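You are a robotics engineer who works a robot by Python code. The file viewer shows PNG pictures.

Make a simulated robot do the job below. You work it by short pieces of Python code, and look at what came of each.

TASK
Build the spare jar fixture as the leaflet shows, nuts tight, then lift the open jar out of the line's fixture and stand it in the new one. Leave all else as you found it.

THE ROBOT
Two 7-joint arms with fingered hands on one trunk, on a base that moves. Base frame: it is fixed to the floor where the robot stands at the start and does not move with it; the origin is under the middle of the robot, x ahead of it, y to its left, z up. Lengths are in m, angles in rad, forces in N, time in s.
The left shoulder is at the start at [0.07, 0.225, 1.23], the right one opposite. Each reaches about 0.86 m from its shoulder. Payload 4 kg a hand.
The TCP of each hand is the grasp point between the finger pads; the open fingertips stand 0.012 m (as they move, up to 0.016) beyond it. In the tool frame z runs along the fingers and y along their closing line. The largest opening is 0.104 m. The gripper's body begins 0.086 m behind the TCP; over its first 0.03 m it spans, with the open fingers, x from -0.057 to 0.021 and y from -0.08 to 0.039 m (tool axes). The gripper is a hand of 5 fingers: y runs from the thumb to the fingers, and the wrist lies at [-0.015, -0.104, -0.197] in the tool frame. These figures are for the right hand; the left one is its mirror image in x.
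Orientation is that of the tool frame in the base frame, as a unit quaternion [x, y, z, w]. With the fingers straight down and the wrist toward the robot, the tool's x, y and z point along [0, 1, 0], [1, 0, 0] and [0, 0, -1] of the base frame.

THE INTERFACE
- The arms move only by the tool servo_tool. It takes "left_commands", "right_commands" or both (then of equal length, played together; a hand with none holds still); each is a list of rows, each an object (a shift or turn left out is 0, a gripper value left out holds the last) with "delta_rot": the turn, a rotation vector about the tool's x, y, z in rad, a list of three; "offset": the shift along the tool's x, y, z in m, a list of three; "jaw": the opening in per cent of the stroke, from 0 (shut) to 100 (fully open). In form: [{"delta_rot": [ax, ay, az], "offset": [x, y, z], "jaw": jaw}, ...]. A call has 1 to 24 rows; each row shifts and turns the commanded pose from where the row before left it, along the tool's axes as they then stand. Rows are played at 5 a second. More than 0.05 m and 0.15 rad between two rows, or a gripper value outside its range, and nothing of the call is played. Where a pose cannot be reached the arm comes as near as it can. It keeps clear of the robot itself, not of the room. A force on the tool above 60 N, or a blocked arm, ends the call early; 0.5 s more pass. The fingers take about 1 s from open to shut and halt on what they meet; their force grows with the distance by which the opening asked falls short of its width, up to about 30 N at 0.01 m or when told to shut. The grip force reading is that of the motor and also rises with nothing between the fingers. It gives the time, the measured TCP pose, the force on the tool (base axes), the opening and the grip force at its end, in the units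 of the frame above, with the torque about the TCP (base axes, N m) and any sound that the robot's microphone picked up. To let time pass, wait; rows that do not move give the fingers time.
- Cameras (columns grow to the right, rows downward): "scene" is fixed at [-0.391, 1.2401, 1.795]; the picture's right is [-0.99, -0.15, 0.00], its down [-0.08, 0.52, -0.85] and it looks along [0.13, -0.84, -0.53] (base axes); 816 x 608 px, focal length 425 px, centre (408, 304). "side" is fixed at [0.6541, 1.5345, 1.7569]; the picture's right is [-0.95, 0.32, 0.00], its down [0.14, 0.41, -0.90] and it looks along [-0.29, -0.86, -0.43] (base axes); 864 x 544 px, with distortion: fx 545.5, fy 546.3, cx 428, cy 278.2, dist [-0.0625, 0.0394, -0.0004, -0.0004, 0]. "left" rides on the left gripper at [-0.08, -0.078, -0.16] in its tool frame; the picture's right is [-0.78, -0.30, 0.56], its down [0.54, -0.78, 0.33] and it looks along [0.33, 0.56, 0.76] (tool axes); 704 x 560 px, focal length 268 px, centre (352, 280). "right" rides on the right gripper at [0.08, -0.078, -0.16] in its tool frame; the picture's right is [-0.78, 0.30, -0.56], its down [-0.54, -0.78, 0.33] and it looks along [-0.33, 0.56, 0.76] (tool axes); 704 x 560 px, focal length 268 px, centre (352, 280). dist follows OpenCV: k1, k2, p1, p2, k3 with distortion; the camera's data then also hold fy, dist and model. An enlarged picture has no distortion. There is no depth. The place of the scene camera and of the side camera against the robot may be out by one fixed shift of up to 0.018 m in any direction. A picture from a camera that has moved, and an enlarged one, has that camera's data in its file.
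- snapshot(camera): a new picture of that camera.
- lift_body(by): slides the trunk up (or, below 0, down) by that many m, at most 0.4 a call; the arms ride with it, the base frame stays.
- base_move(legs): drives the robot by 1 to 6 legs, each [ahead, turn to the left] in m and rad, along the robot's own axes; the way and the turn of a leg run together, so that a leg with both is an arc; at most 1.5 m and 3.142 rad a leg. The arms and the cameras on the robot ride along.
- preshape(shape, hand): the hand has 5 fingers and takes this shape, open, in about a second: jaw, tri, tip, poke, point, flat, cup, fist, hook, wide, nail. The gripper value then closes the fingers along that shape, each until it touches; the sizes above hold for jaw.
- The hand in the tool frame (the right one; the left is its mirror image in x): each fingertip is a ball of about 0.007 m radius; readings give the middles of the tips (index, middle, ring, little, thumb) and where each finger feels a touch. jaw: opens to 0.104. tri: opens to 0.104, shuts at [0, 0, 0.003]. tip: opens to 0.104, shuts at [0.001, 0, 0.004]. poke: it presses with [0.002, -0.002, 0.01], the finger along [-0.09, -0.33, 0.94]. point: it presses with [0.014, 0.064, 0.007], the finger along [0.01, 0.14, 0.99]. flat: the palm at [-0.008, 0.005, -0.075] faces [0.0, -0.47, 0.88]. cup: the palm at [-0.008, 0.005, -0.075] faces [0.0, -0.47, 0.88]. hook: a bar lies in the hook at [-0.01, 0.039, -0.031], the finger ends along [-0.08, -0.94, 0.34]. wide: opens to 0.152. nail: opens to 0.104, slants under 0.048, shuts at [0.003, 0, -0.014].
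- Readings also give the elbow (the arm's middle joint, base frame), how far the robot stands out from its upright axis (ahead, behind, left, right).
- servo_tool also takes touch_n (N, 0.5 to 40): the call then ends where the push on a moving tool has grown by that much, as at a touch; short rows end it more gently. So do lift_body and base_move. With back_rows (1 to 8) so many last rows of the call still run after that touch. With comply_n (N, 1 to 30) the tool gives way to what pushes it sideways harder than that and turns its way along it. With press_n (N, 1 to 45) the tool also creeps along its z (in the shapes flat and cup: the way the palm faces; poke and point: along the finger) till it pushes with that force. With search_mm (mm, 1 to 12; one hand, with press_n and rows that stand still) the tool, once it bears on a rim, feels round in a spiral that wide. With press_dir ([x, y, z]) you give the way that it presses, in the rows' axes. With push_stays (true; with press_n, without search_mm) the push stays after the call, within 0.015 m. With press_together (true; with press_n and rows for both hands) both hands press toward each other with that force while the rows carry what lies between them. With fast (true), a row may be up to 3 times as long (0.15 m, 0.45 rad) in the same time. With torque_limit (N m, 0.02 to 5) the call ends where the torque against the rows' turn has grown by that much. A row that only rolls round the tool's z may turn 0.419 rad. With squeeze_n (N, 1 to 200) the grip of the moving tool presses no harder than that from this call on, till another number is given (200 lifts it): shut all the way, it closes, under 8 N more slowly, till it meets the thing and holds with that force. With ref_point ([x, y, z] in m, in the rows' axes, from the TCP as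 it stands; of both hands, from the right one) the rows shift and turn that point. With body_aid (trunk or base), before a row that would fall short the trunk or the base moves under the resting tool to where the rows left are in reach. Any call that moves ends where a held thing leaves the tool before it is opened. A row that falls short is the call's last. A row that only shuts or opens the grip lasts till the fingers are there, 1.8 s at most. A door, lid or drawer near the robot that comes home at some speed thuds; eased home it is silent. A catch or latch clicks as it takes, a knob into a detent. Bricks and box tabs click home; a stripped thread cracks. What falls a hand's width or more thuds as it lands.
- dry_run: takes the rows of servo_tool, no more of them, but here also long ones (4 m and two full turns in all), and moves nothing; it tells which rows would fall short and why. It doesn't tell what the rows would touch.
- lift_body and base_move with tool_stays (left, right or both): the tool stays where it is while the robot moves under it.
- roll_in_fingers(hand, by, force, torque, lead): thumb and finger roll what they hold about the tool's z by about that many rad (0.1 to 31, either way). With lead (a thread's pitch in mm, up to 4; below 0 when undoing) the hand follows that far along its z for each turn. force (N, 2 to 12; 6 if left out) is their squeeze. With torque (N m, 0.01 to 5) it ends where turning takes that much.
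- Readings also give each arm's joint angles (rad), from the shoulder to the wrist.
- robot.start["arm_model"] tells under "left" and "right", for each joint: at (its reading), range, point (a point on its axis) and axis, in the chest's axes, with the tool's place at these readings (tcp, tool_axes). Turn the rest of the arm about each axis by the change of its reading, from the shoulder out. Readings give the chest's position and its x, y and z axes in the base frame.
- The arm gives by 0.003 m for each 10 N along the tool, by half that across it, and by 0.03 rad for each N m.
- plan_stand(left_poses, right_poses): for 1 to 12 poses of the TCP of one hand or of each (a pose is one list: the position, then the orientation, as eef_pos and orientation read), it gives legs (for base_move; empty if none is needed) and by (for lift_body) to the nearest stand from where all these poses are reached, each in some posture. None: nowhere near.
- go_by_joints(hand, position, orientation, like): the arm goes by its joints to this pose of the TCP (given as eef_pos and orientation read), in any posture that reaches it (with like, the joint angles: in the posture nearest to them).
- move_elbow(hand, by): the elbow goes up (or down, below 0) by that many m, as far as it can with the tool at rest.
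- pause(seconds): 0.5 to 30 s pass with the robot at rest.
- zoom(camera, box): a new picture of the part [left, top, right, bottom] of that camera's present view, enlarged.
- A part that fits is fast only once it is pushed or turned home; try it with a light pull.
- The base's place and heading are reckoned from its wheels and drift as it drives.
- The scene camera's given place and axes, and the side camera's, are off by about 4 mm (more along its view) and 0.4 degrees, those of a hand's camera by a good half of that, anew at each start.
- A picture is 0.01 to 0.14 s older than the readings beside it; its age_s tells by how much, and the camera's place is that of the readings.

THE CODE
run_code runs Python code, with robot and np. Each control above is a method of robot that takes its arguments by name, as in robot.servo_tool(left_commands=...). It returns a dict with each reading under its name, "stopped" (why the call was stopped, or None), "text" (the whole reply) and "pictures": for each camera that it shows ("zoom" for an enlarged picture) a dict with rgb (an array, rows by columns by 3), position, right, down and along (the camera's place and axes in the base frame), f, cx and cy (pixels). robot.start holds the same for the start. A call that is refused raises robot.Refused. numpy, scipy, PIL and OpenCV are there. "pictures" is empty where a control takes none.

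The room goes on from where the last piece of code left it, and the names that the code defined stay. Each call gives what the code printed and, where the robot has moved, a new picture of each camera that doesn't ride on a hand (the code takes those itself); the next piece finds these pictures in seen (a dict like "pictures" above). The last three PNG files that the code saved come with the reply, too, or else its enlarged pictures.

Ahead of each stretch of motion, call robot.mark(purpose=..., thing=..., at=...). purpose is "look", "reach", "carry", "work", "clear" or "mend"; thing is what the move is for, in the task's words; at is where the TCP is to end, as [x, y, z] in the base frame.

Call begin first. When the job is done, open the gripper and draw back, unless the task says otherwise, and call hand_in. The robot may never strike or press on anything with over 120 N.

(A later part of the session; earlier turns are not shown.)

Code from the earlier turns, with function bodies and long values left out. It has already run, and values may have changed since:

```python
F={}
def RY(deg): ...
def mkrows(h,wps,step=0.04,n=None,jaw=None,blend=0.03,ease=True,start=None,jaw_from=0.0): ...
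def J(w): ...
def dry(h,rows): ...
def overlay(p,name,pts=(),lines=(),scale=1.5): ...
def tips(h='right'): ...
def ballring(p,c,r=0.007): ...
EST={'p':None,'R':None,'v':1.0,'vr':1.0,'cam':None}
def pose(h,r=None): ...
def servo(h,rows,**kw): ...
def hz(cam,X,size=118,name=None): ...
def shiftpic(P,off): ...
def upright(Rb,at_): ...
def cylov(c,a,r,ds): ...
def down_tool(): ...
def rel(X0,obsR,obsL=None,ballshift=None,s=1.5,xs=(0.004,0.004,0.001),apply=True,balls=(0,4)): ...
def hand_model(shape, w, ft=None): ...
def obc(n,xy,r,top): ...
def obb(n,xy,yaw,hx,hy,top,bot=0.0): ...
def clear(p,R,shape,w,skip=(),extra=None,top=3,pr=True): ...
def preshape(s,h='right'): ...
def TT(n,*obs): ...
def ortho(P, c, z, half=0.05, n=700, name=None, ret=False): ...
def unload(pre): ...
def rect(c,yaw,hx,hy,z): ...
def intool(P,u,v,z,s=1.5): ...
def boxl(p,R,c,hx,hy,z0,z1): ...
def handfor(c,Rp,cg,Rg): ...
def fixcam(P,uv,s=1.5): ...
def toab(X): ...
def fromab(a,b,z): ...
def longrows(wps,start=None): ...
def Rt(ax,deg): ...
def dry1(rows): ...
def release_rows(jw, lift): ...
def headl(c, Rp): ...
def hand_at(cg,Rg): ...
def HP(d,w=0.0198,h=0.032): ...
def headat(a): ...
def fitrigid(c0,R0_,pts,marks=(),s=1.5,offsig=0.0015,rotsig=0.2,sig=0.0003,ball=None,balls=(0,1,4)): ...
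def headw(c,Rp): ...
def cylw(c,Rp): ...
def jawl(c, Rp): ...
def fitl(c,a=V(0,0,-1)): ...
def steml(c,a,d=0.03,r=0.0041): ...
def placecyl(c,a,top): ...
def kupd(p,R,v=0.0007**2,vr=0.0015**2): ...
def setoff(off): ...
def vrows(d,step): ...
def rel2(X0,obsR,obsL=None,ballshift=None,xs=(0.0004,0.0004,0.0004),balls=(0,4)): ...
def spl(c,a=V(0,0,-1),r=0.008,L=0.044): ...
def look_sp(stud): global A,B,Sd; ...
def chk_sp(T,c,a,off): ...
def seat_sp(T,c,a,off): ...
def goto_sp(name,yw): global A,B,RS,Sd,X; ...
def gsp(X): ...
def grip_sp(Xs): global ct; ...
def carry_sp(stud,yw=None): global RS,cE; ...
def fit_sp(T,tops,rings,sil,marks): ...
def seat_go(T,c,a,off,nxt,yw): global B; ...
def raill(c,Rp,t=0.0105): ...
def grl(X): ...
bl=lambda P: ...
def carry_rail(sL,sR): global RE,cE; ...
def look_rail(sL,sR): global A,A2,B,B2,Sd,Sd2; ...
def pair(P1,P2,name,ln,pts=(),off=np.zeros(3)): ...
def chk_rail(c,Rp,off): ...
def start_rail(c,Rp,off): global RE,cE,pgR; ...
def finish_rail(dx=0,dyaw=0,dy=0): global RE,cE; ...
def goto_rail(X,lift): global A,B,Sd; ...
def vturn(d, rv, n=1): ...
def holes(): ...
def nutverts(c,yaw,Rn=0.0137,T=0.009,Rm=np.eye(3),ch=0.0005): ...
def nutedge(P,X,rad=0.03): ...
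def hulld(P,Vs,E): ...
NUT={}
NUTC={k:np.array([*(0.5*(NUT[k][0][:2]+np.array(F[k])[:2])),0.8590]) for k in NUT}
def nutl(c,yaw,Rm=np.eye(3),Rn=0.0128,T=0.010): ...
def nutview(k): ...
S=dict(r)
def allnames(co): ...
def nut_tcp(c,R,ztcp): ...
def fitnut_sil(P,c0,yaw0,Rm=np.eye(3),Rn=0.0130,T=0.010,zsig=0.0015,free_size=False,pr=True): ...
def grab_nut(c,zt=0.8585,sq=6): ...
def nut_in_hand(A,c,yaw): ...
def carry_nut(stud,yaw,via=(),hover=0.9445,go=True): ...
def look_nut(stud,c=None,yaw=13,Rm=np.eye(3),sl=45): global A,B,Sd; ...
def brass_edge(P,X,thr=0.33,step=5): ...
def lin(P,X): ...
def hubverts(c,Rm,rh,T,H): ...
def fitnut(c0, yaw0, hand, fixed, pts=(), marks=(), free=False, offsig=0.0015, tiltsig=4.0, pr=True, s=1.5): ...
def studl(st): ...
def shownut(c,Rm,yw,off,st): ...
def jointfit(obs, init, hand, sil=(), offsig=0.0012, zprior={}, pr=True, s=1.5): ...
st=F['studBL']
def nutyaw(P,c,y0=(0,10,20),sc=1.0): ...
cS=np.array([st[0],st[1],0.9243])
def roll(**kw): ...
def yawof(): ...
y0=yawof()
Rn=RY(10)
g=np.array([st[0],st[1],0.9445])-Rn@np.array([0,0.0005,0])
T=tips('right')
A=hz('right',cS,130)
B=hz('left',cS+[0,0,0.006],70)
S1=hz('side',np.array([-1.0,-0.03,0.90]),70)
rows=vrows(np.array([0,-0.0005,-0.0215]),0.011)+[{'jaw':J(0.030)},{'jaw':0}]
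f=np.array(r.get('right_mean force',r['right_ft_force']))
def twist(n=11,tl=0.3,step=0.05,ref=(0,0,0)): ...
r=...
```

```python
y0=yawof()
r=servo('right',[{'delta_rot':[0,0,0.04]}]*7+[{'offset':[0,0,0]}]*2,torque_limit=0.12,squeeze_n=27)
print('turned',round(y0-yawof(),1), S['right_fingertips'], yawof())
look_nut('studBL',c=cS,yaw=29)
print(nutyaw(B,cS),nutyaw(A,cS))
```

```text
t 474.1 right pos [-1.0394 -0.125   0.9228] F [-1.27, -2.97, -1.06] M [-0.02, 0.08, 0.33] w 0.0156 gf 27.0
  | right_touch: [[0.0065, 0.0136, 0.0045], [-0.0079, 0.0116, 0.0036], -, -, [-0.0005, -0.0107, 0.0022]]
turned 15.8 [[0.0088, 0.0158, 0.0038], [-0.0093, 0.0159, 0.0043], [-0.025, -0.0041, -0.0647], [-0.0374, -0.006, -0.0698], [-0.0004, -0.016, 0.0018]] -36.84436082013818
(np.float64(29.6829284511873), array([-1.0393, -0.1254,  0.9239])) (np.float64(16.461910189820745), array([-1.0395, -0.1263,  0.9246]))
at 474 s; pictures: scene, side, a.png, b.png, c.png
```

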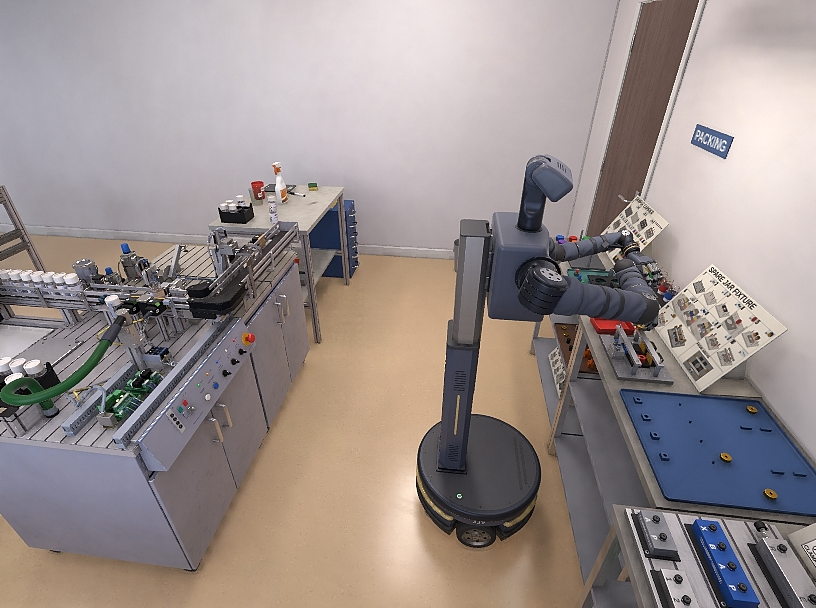

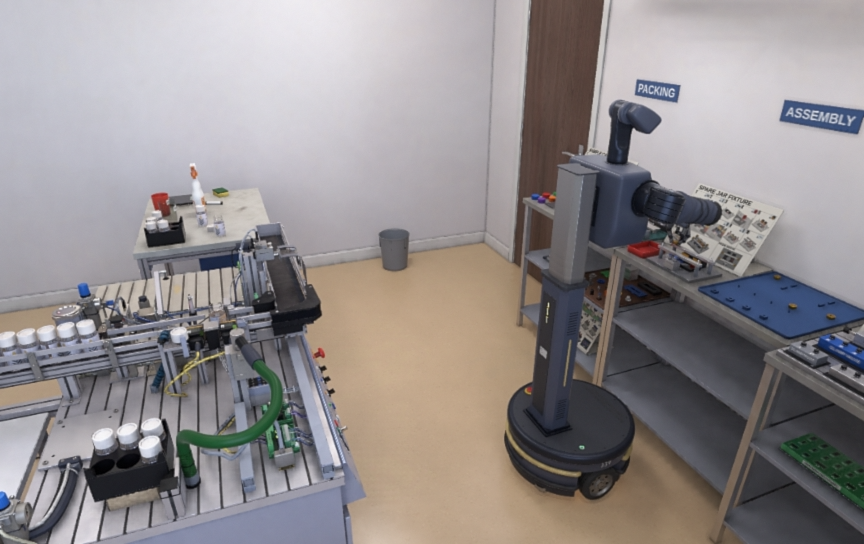

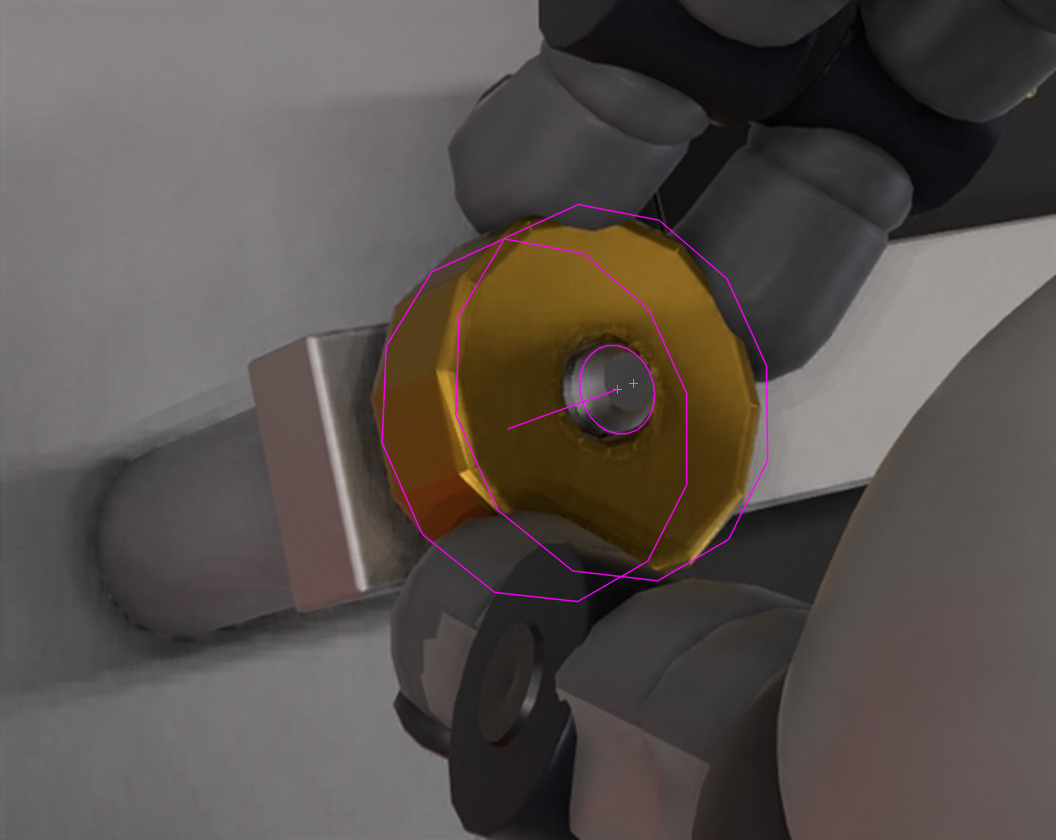

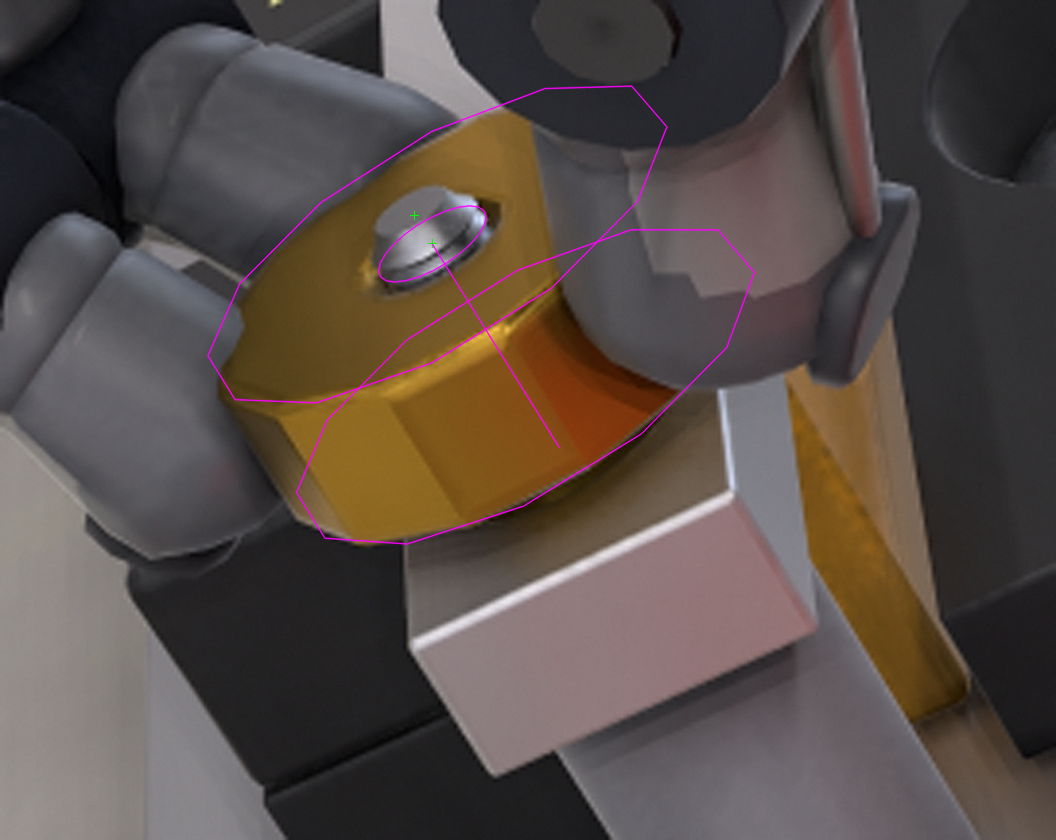

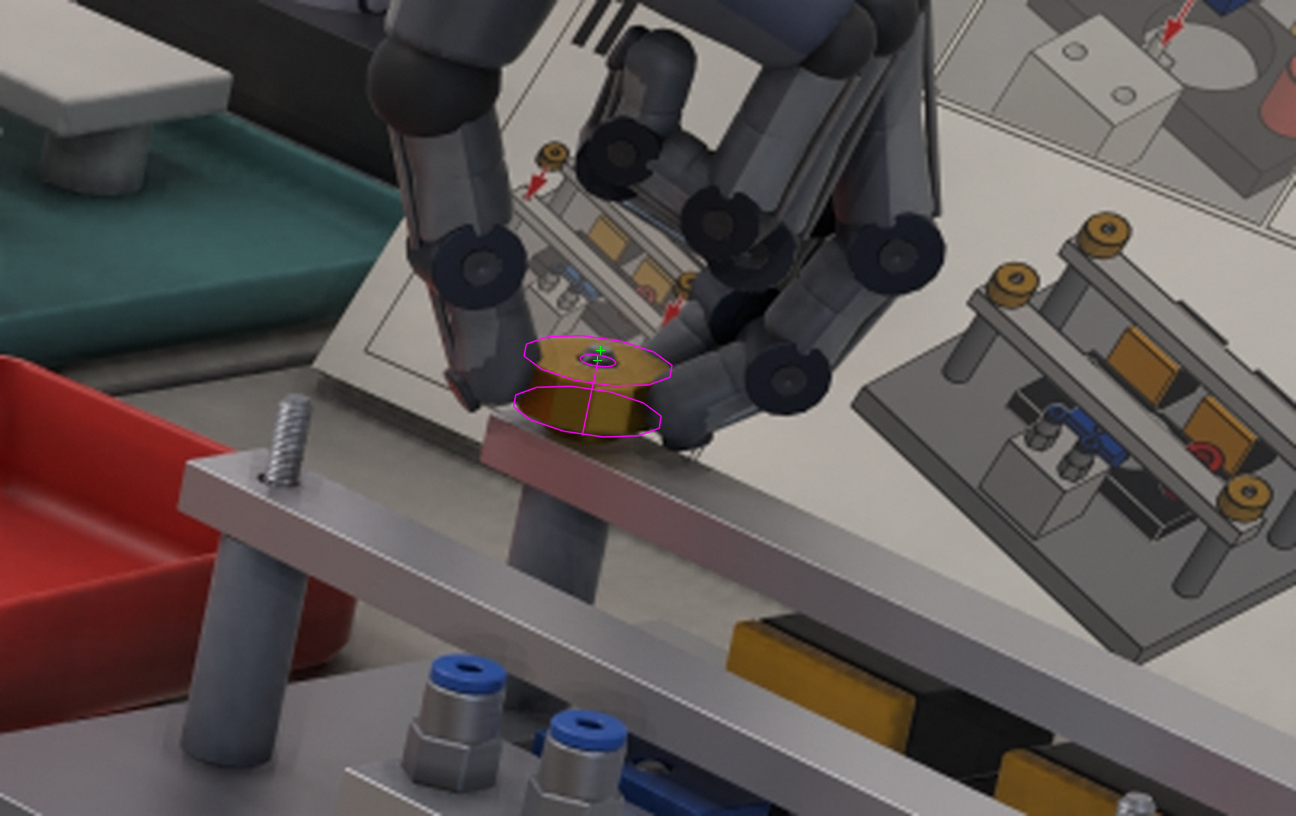

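```python
def regrip(yaw_to,open_w=0.033):
    d=np.radians(yawof()-yaw_to); n=int(np.ceil(abs(d)/0.25))
    rows=[{'jaw':J(open_w)}]+[{'delta_rot':[0,0,float(d/n)]}]*n
    return rows
rows=regrip(16)
dry('right',rows+[{'delta_rot':[0,0,0.3]}]*3)
r=servo('right',rows)
look_nut('studBL',c=cS,yaw=16.5)
print(yawof(),nutyaw(B,cS),nutyaw(A,cS))
```

```text
every row is in reach
right fingertips at the last pose, as now bent (base frame): [[-1.056, -0.123, 0.92], [-1.045, -0.108, 0.92], [-1.02, -0.107, 0.989], [-1.011, -0.098, 0.994], [-1.025, -0.134, 0.922]]
t 476.6 right pos [-1.0384 -0.1254  0.9236] F [0.6, -1.1, -0.4] M [-0.03, -0.01, 0.01] w 0.0331 gf 0.1
15.720895954205389 (np.float64(24.311955019901575), array([-1.0402, -0.1232,  0.9231])) (np.float64(17.464369374611305), array([-1.0382, -0.1259,  0.9247]))
at 477 s; pictures: scene, side, a.png, b.png, c.png
```

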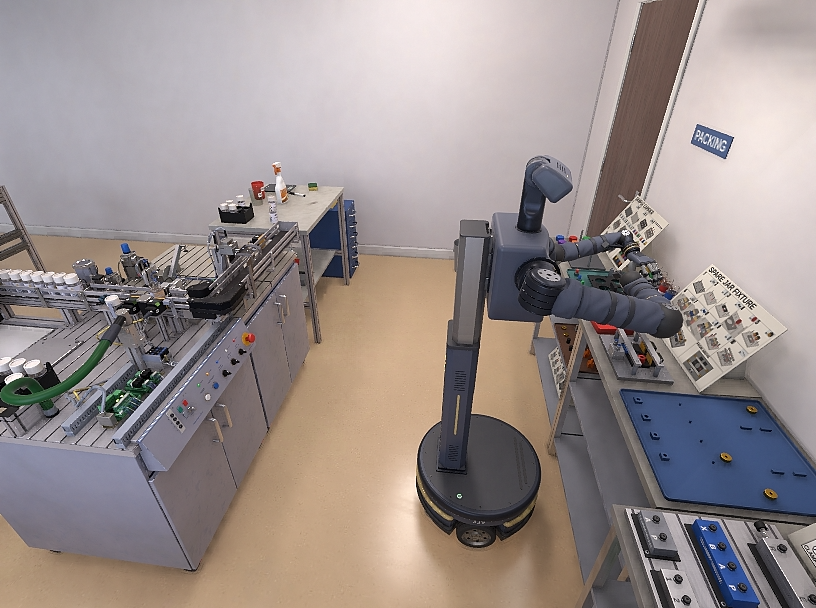

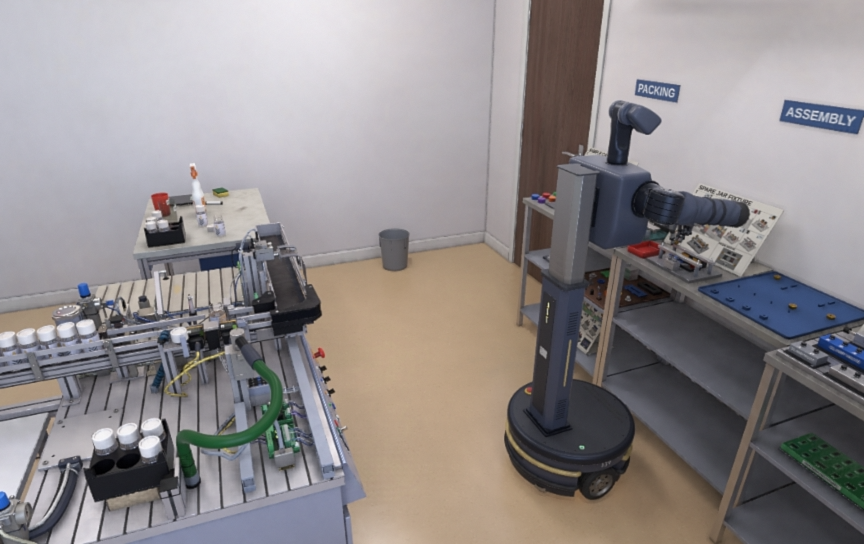

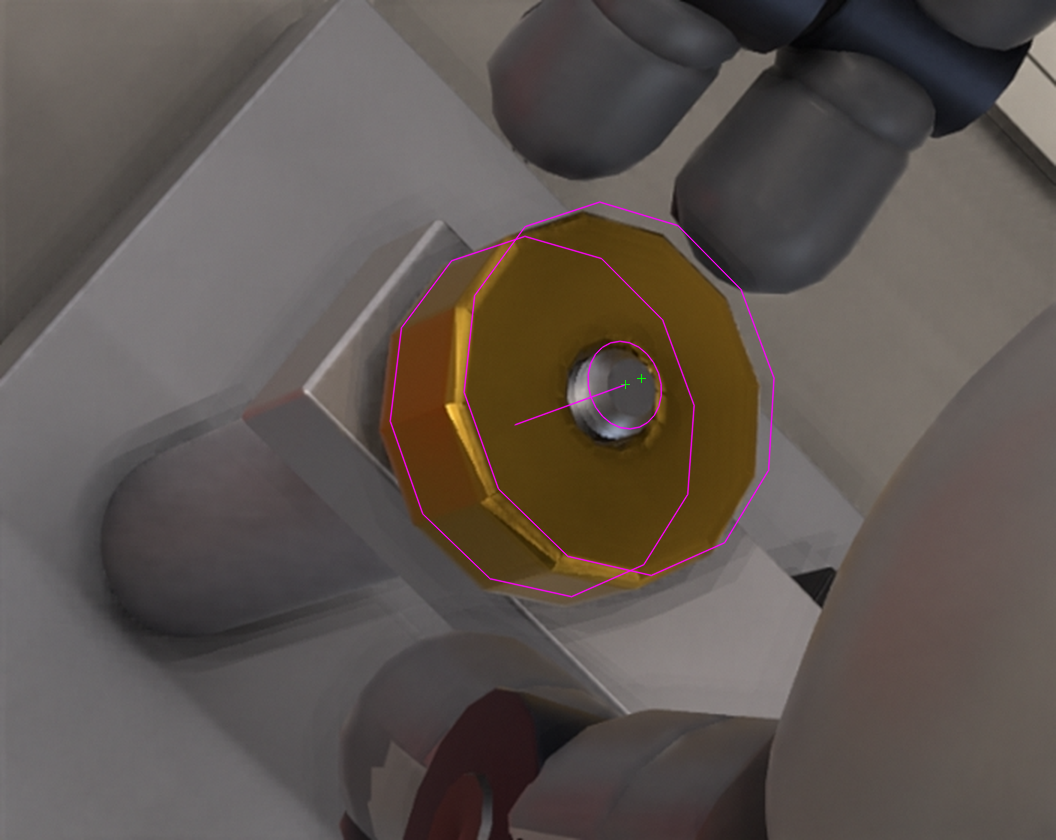

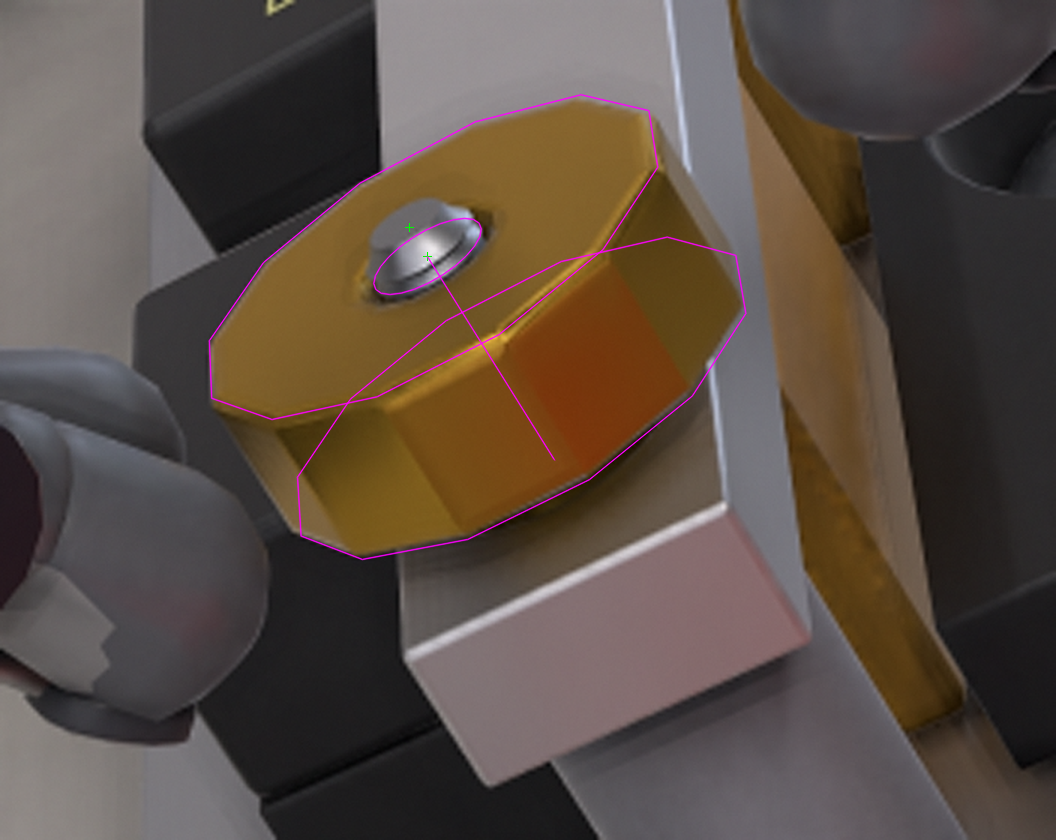

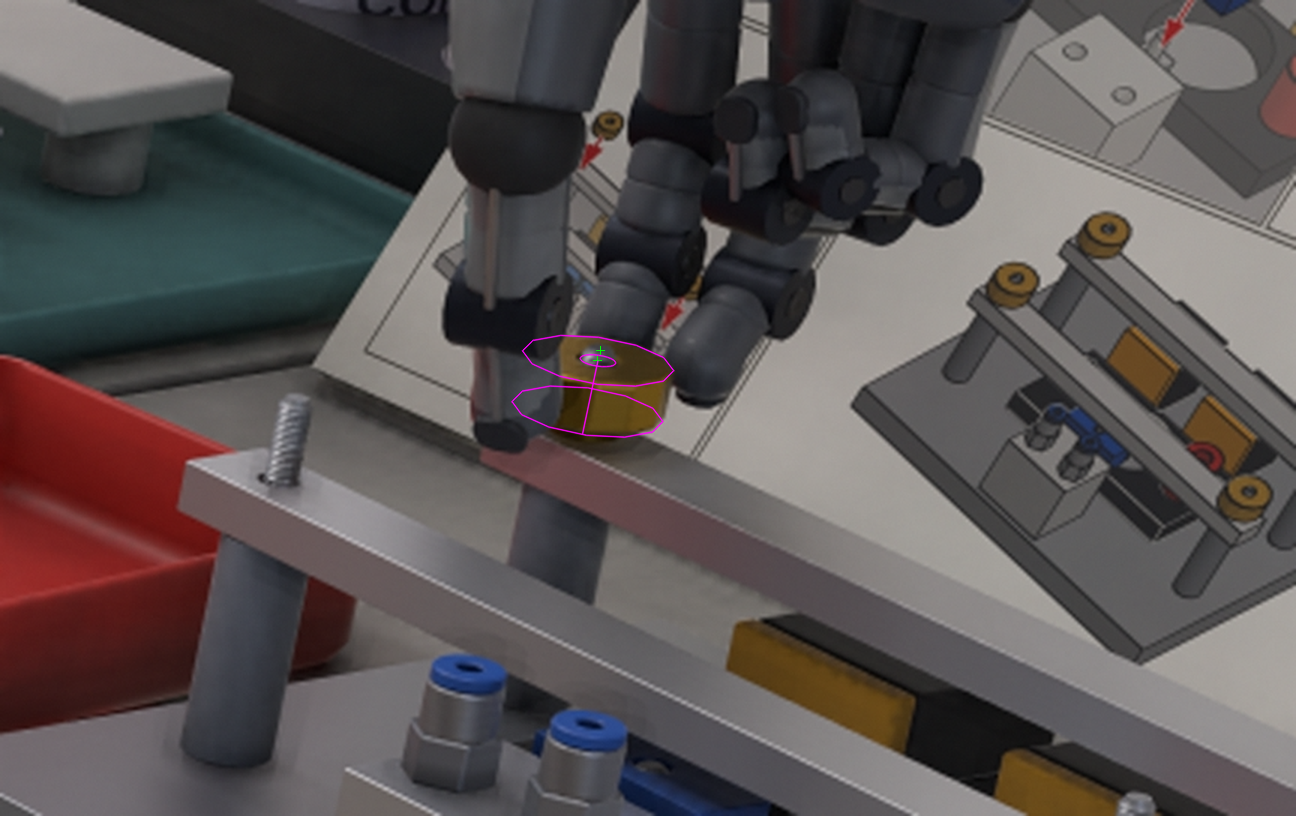

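```python
r=servo('right',[{'offset':[0.0004,-0.0005,0.0008],'jaw':0},{'jaw':0},{'jaw':0}],squeeze_n=30)
f=np.array(r.get('right_mean force',r['right_ft_force']))
if np.linalg.norm(f[:2])<7 and r['right_gripper_width']>0.012:
    y0=yawof()
    r=servo('right',[{'delta_rot':[0,0,0.06]}]*15+[{'offset':[0,0,0]}]*2,torque_limit=0.5)
    print('turned',round(y0-yawof(),1), S['right_fingertips'], yawof()); print(r['text'].split('chest axes')[-1][80:])
look_nut('studBL',c=cS,yaw=16.5)
print(nutyaw(A,cS))
```

```text
t 477.6 right pos [-1.0386 -0.125   0.9233] F [-1.67, -0.37, 0.37] M [0.01, 0.0, -0.02] w 0.0196 gf 30.4
  | right_touch: [[0.0066, 0.0117, 0.0034], [-0.0062, 0.012, 0.0045], -, -, [-0.0003, -0.0118, 0.0026]]
t 481.9 right pos [-1.0351 -0.1168  0.9224] F [10.2, 15.73, 0.12] M [0.1, 0.12, -0.16] w 0.009 gf 30.1
  | right_touch: [[0.0094, 0.0119, 0.006], -, -, -, [-0.0032, -0.0057, 0.0002]]
turned 52.1 [[0.0105, 0.0169, 0.0052], [-0.0114, 0.0004, -0.0034], [-0.0252, -0.0041, -0.0659], [-0.0372, -0.0049, -0.0709], [-0.0052, -0.0087, 0.0005]] -36.63868893160051

(np.float64(5.287666507022215), array([-1.0397, -0.1268,  0.9245]))
at 482 s; pictures: scene, side, a.png, b.png, c.png
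```

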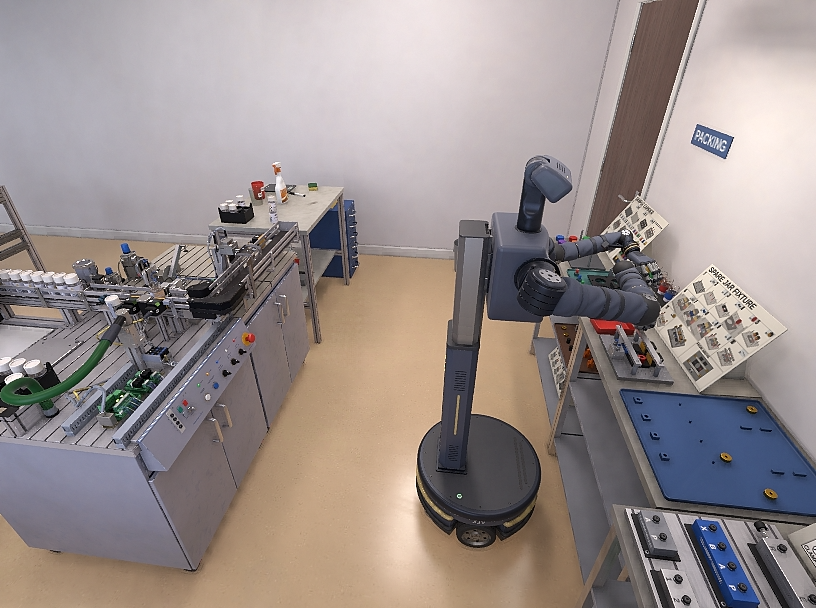

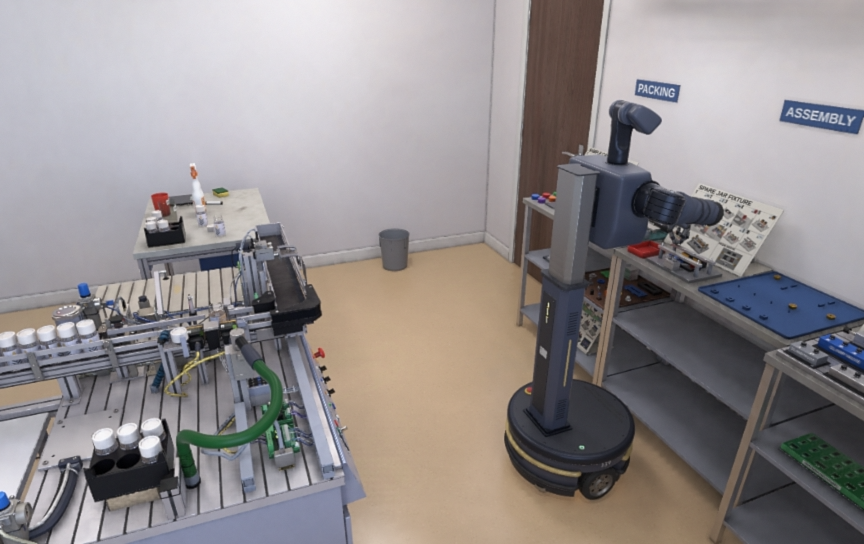

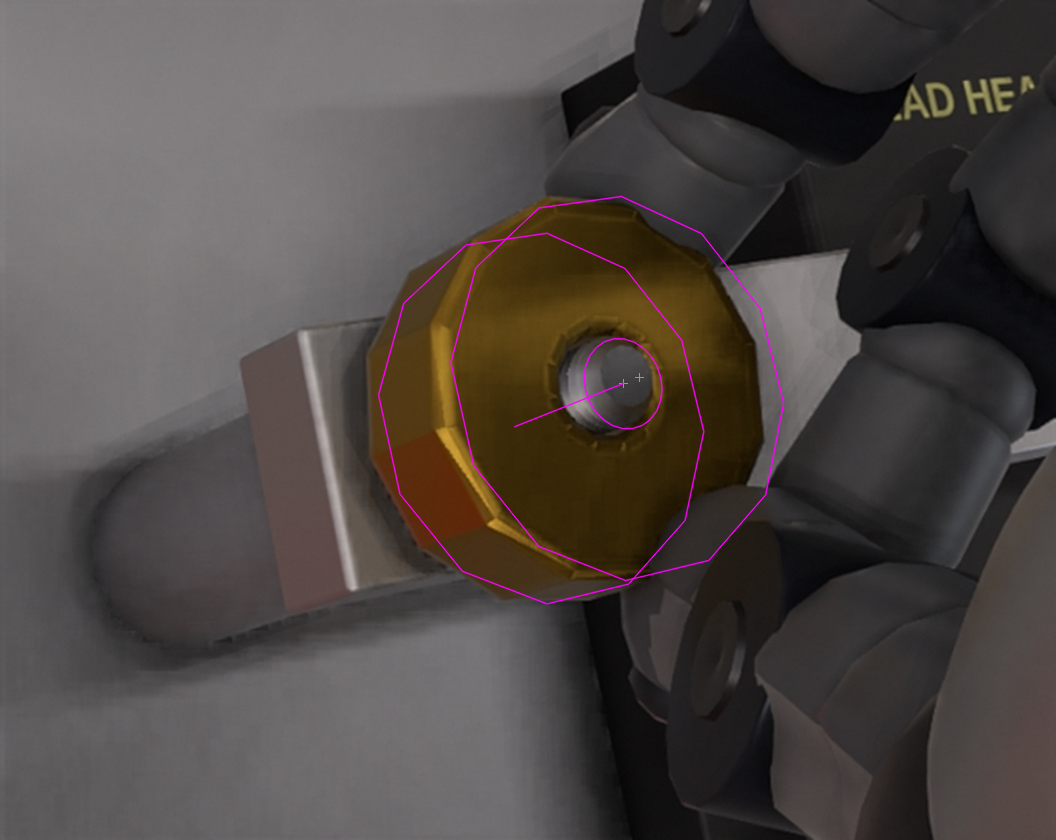

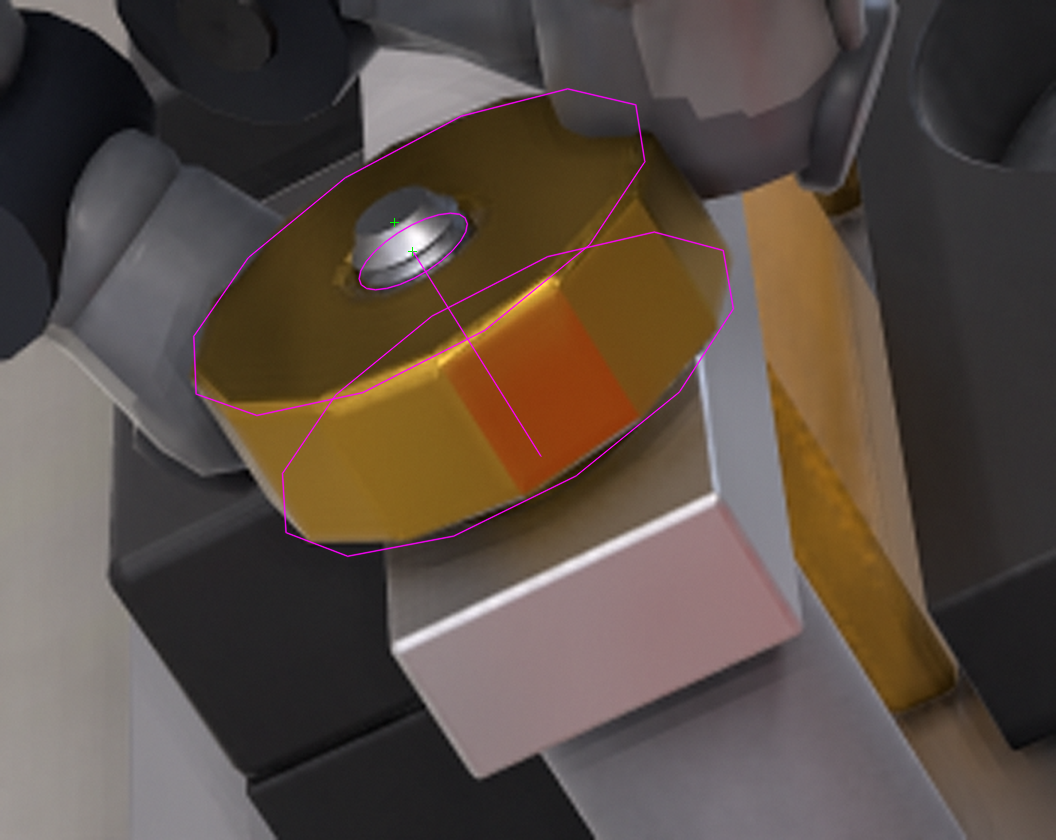

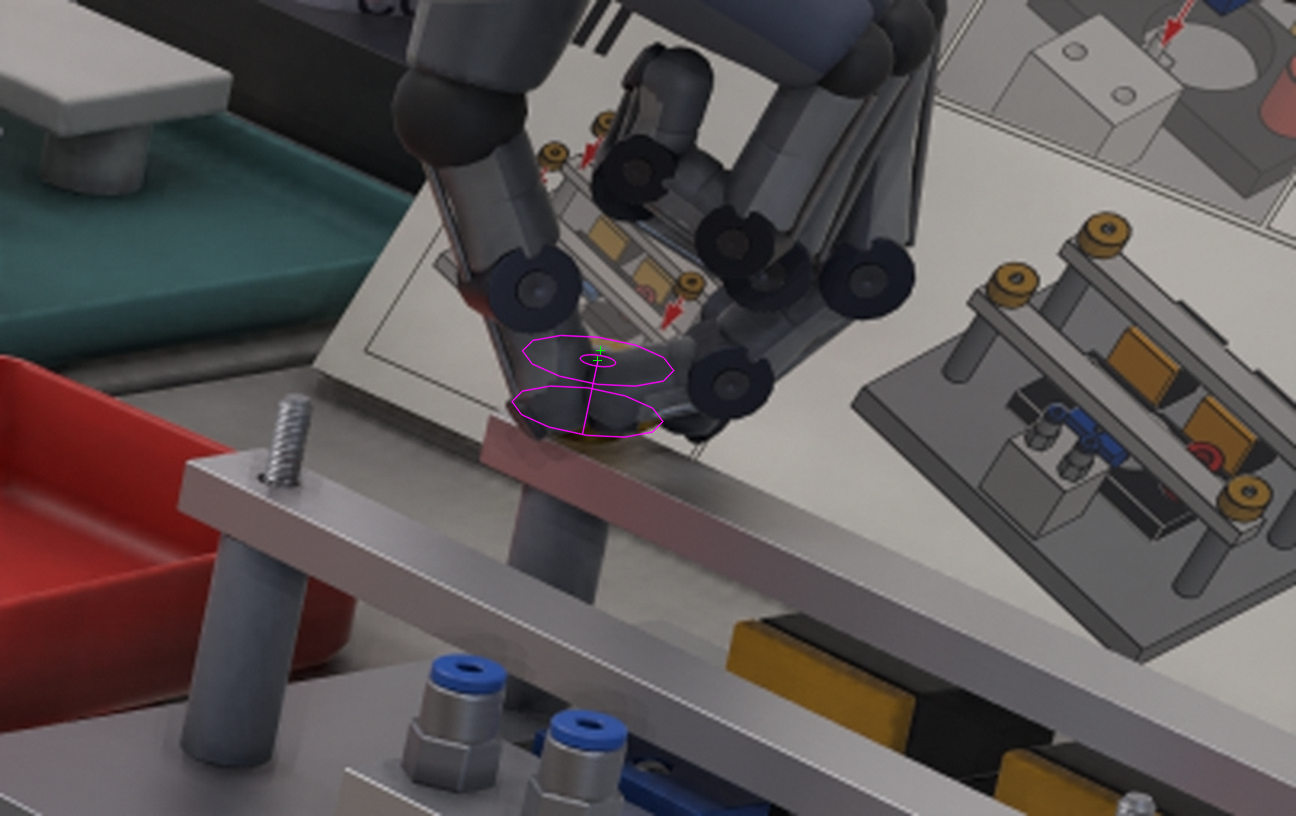

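```python
robot.mark(purpose='clear',thing='thumb nut',at=[-1.039,-0.1254,0.965])
r=servo('right',[{'jaw':J(0.038)}]+vrows(np.array([0,0,0.042]),0.021),squeeze_n=6)
S1=hz('side',np.array([-1.0,-0.03,0.90]),70); overlay(S1,'c.png',[F[k] for k in ('studFL','studFR','studBL','studBR')])
print(r['text'].split('chest axes')[-1][80:])
def to_nut(k,yaw,via,pre=False,go=True):
    c=NUTC[k]; Rn=RY(yaw); g=nut_tcp(c,Rn,0.880)
    robot.mark(purpose='reach',thing='thumb nut',at=[float(g[0]),float(g[1]),0.8585])
    if pre: preshape('tip')
    EST['bias']=EST['bias']*0.5
    wps=[(np.array(v),Rn) for v in via]+[(np.array([g[0],g[1],0.925]),Rn),(g,Rn)]
    rows=mkrows('right',wps,jaw=J(0.040)); print(len(rows))
    d=robot.dry_run(right_commands=rows); print(d['text'][:300])
    if go and 'every row is in reach' in d['text']:
        servo('right',rows); return nutview(k)
    return rows
def nutview(k):
    global A
    c=NUTC[k]; T=tips('right')
    A=hz('right',c+[0,0,0.006],118); overlay(A,'a.png',[c],nutl(c,NUT[k][1])+[ballring(A,T[0]),ballring(A,T[4])])
    Sd=hz('side',c+[0,0,0.01],36); overlay(Sd,'b.png',[c],nutl(c,NUT[k][1])+[ballring(Sd,T[0]),ballring(Sd,T[4])])
    return fitnut_sil(A,c,NUT[k][1])
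res2=to_nut('nut2',-18.7,[(-1.06,0.17,0.965)],pre=True); print(res2)
```

```text
t 484.7 right pos [-1.0376 -0.1252  0.9642] F [-0.1, 0.0, 0.4] M [0.01, 0.0, 0.01] w 0.0396 gf 0.0
.0]]
t 485.6 right pos [-1.0376 -0.1253  0.9642] F [-0.3, -0.6, 0.4] M [0.01, 0.0, 0.0] w 0.0968 gf 0.0
[[0.0007, 0.0565, 0.0023], [-0.0092, -0.0041, -0.0451], [-0.0251, -0.0067, -0.055], [-0.036, -0.0077, -0.0625], [-0.0007, -0.0586, 0.0024]]
17
every row is in reach
right fingertips at the last pose, as now bent (base frame): [[-1.169, 0.408, 0.879], [-1.107, 0.397, 0.928], [-1.099, 0.411, 0.936], [-1.094, 0.421, 0.943], [-1.057, 0.37, 0.879]]
t 490.1 right pos [-1.1143  0.3898  0.8823] F [0.2, 0.3, -0.3] M [-0.01, 0.06, -0.01] w 0.0396 gf 0.0
fit [ 0.24  0.76  0.35 26.67 13.   10.  ] rms px 0.6073371395233726
(array([-1.1117,  0.3887,  0.8594]), np.float64(26.670552830822476))
at 490 s; pictures: scene, side, c.png, a.png, b.png
```

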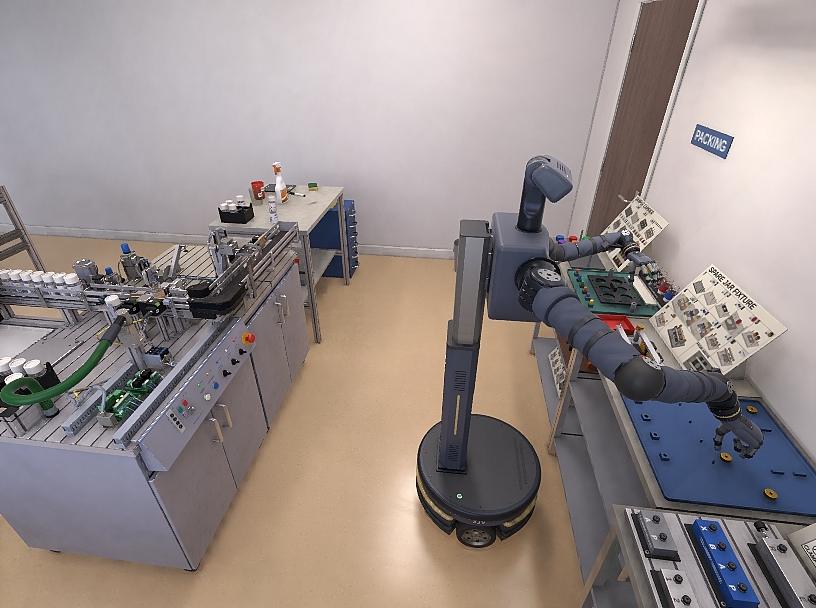

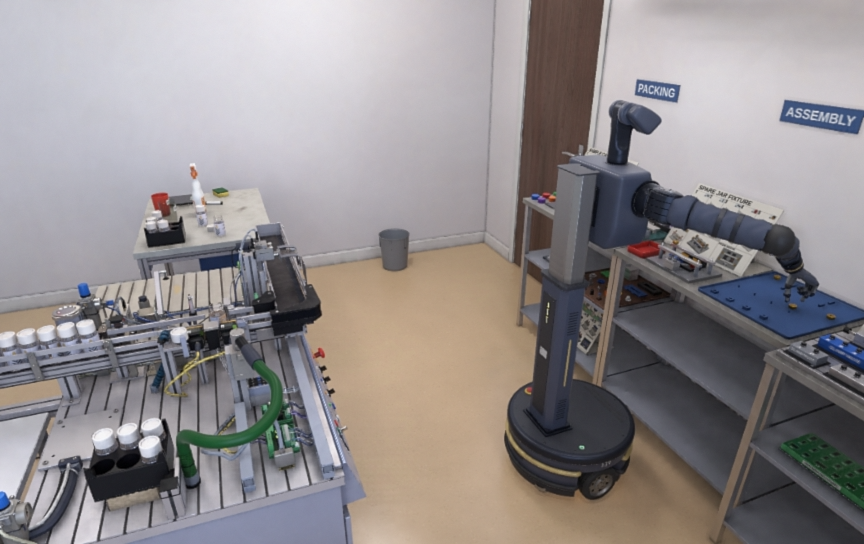

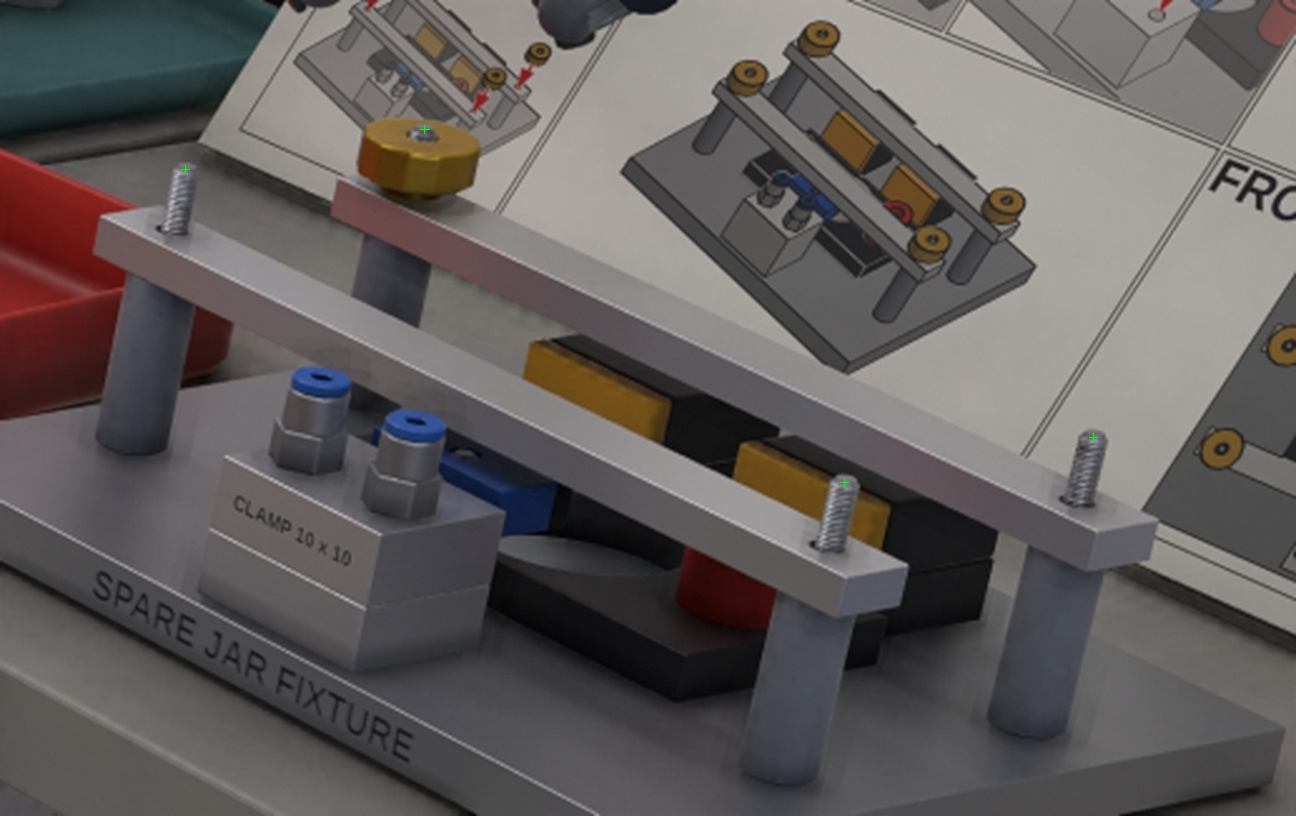

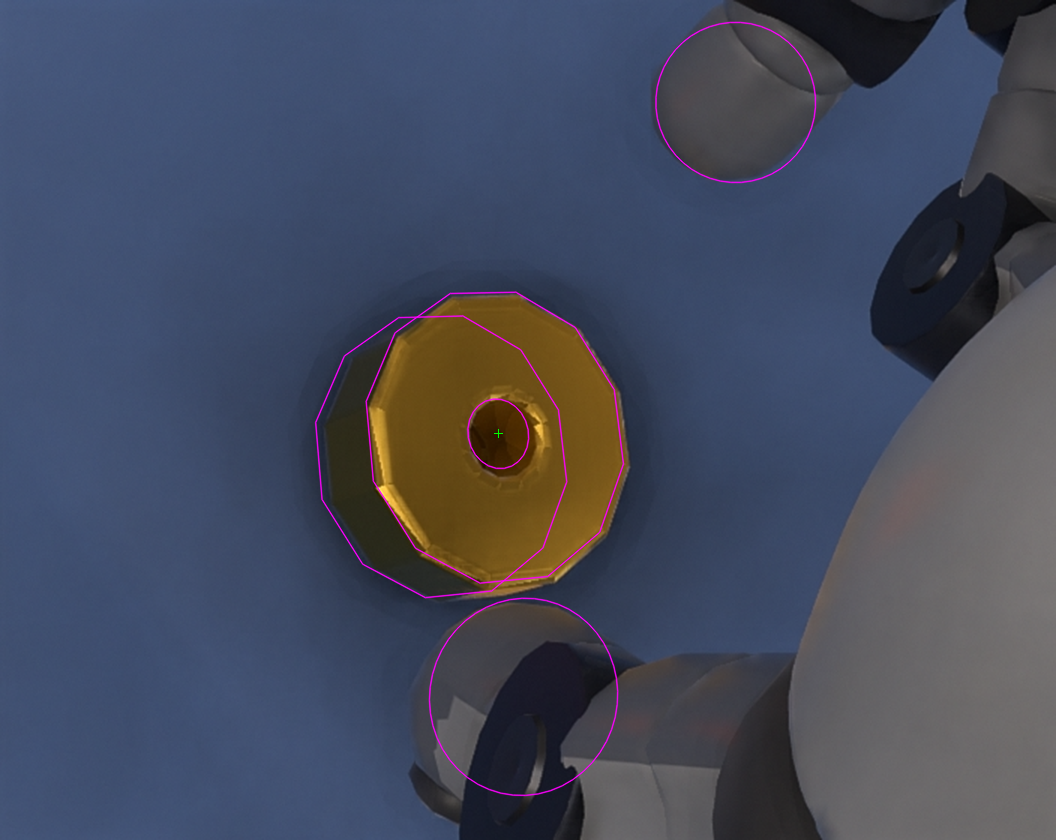

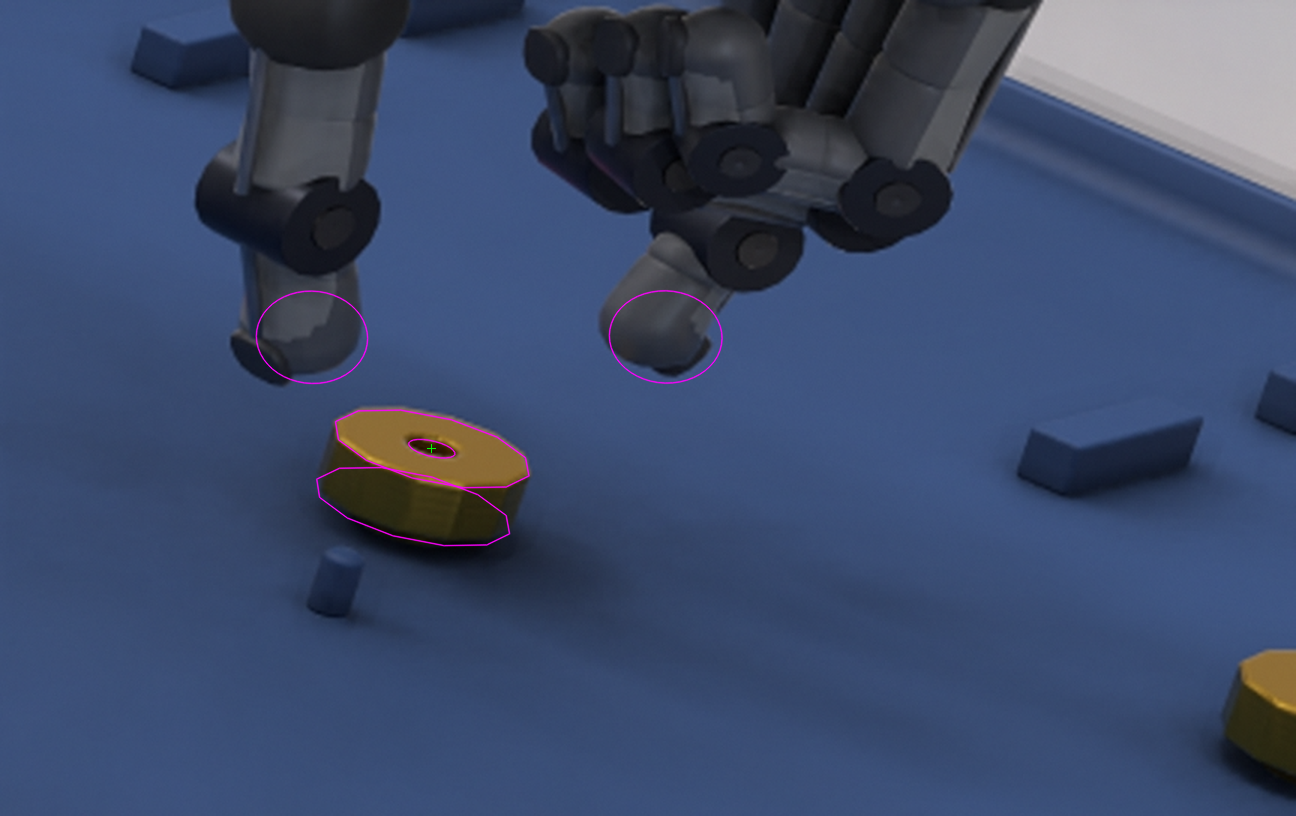

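```python
PINCH=np.array([0.001,-0.0015,0.0])
r=grab_nut(np.array([-1.1115,0.3886,0.859]),zt=0.8583)
def held(r,lo=0.016): return r['right_gripper_width']>lo and r.get('right_touch') and r['right_touch'][0] is not None and r['right_touch'][4] is not None
p,R=pose('right'); c=p+R@PINCH; c[2]=0.859; T=tips('right')
A=hz('right',c,100); overlay(A,'a.png',[c],nutl(c,26.5)+[ballring(A,T[0]),ballring(A,T[4])])
cf,yf=fitnut_sil(A,c,26.5,zsig=0.0005); print(R.T@(cf-p))
if held(r): rows=carry_nut('studFL',-8,via=[(-1.03,0.20,0.968)],hover=0.946)
```

```text
d mm [  1.7   0.2 -24. ]
t 491.5 right pos [-1.1126  0.3893  0.8583] F [-0.3, 0.4, 0.1] M [0.03, 0.01, -0.02] w 0.0396 gf 0.0
t 493.0 right pos [-1.1125  0.3891  0.8583] F [0.01, -0.27, 0.06] M [0.0, -0.01, 0.02] w 0.0212 gf 5.7
  | right_touch: [[0.0001, 0.0132, 0.0043], -, -, -, [-0.0002, -0.0116, 0.0032]]
fit [-0.07  0.2   0.1  24.83 13.   10.  ] rms px 157.3090808788176
[ 0.0008 -0.0014 -0.0008]
18
every row is in reach
right fingertips at the last pose, as now bent (base frame): [[-0.986, -0.12, 0.939], [-0.963, -0.114, 0.994], [-0.958, -0.099, 1.003], [-0.955, -0.088, 1.009], [-0.95, -0.125, 0.94]]
at 493 s; pictures: scene, side, a.png
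```

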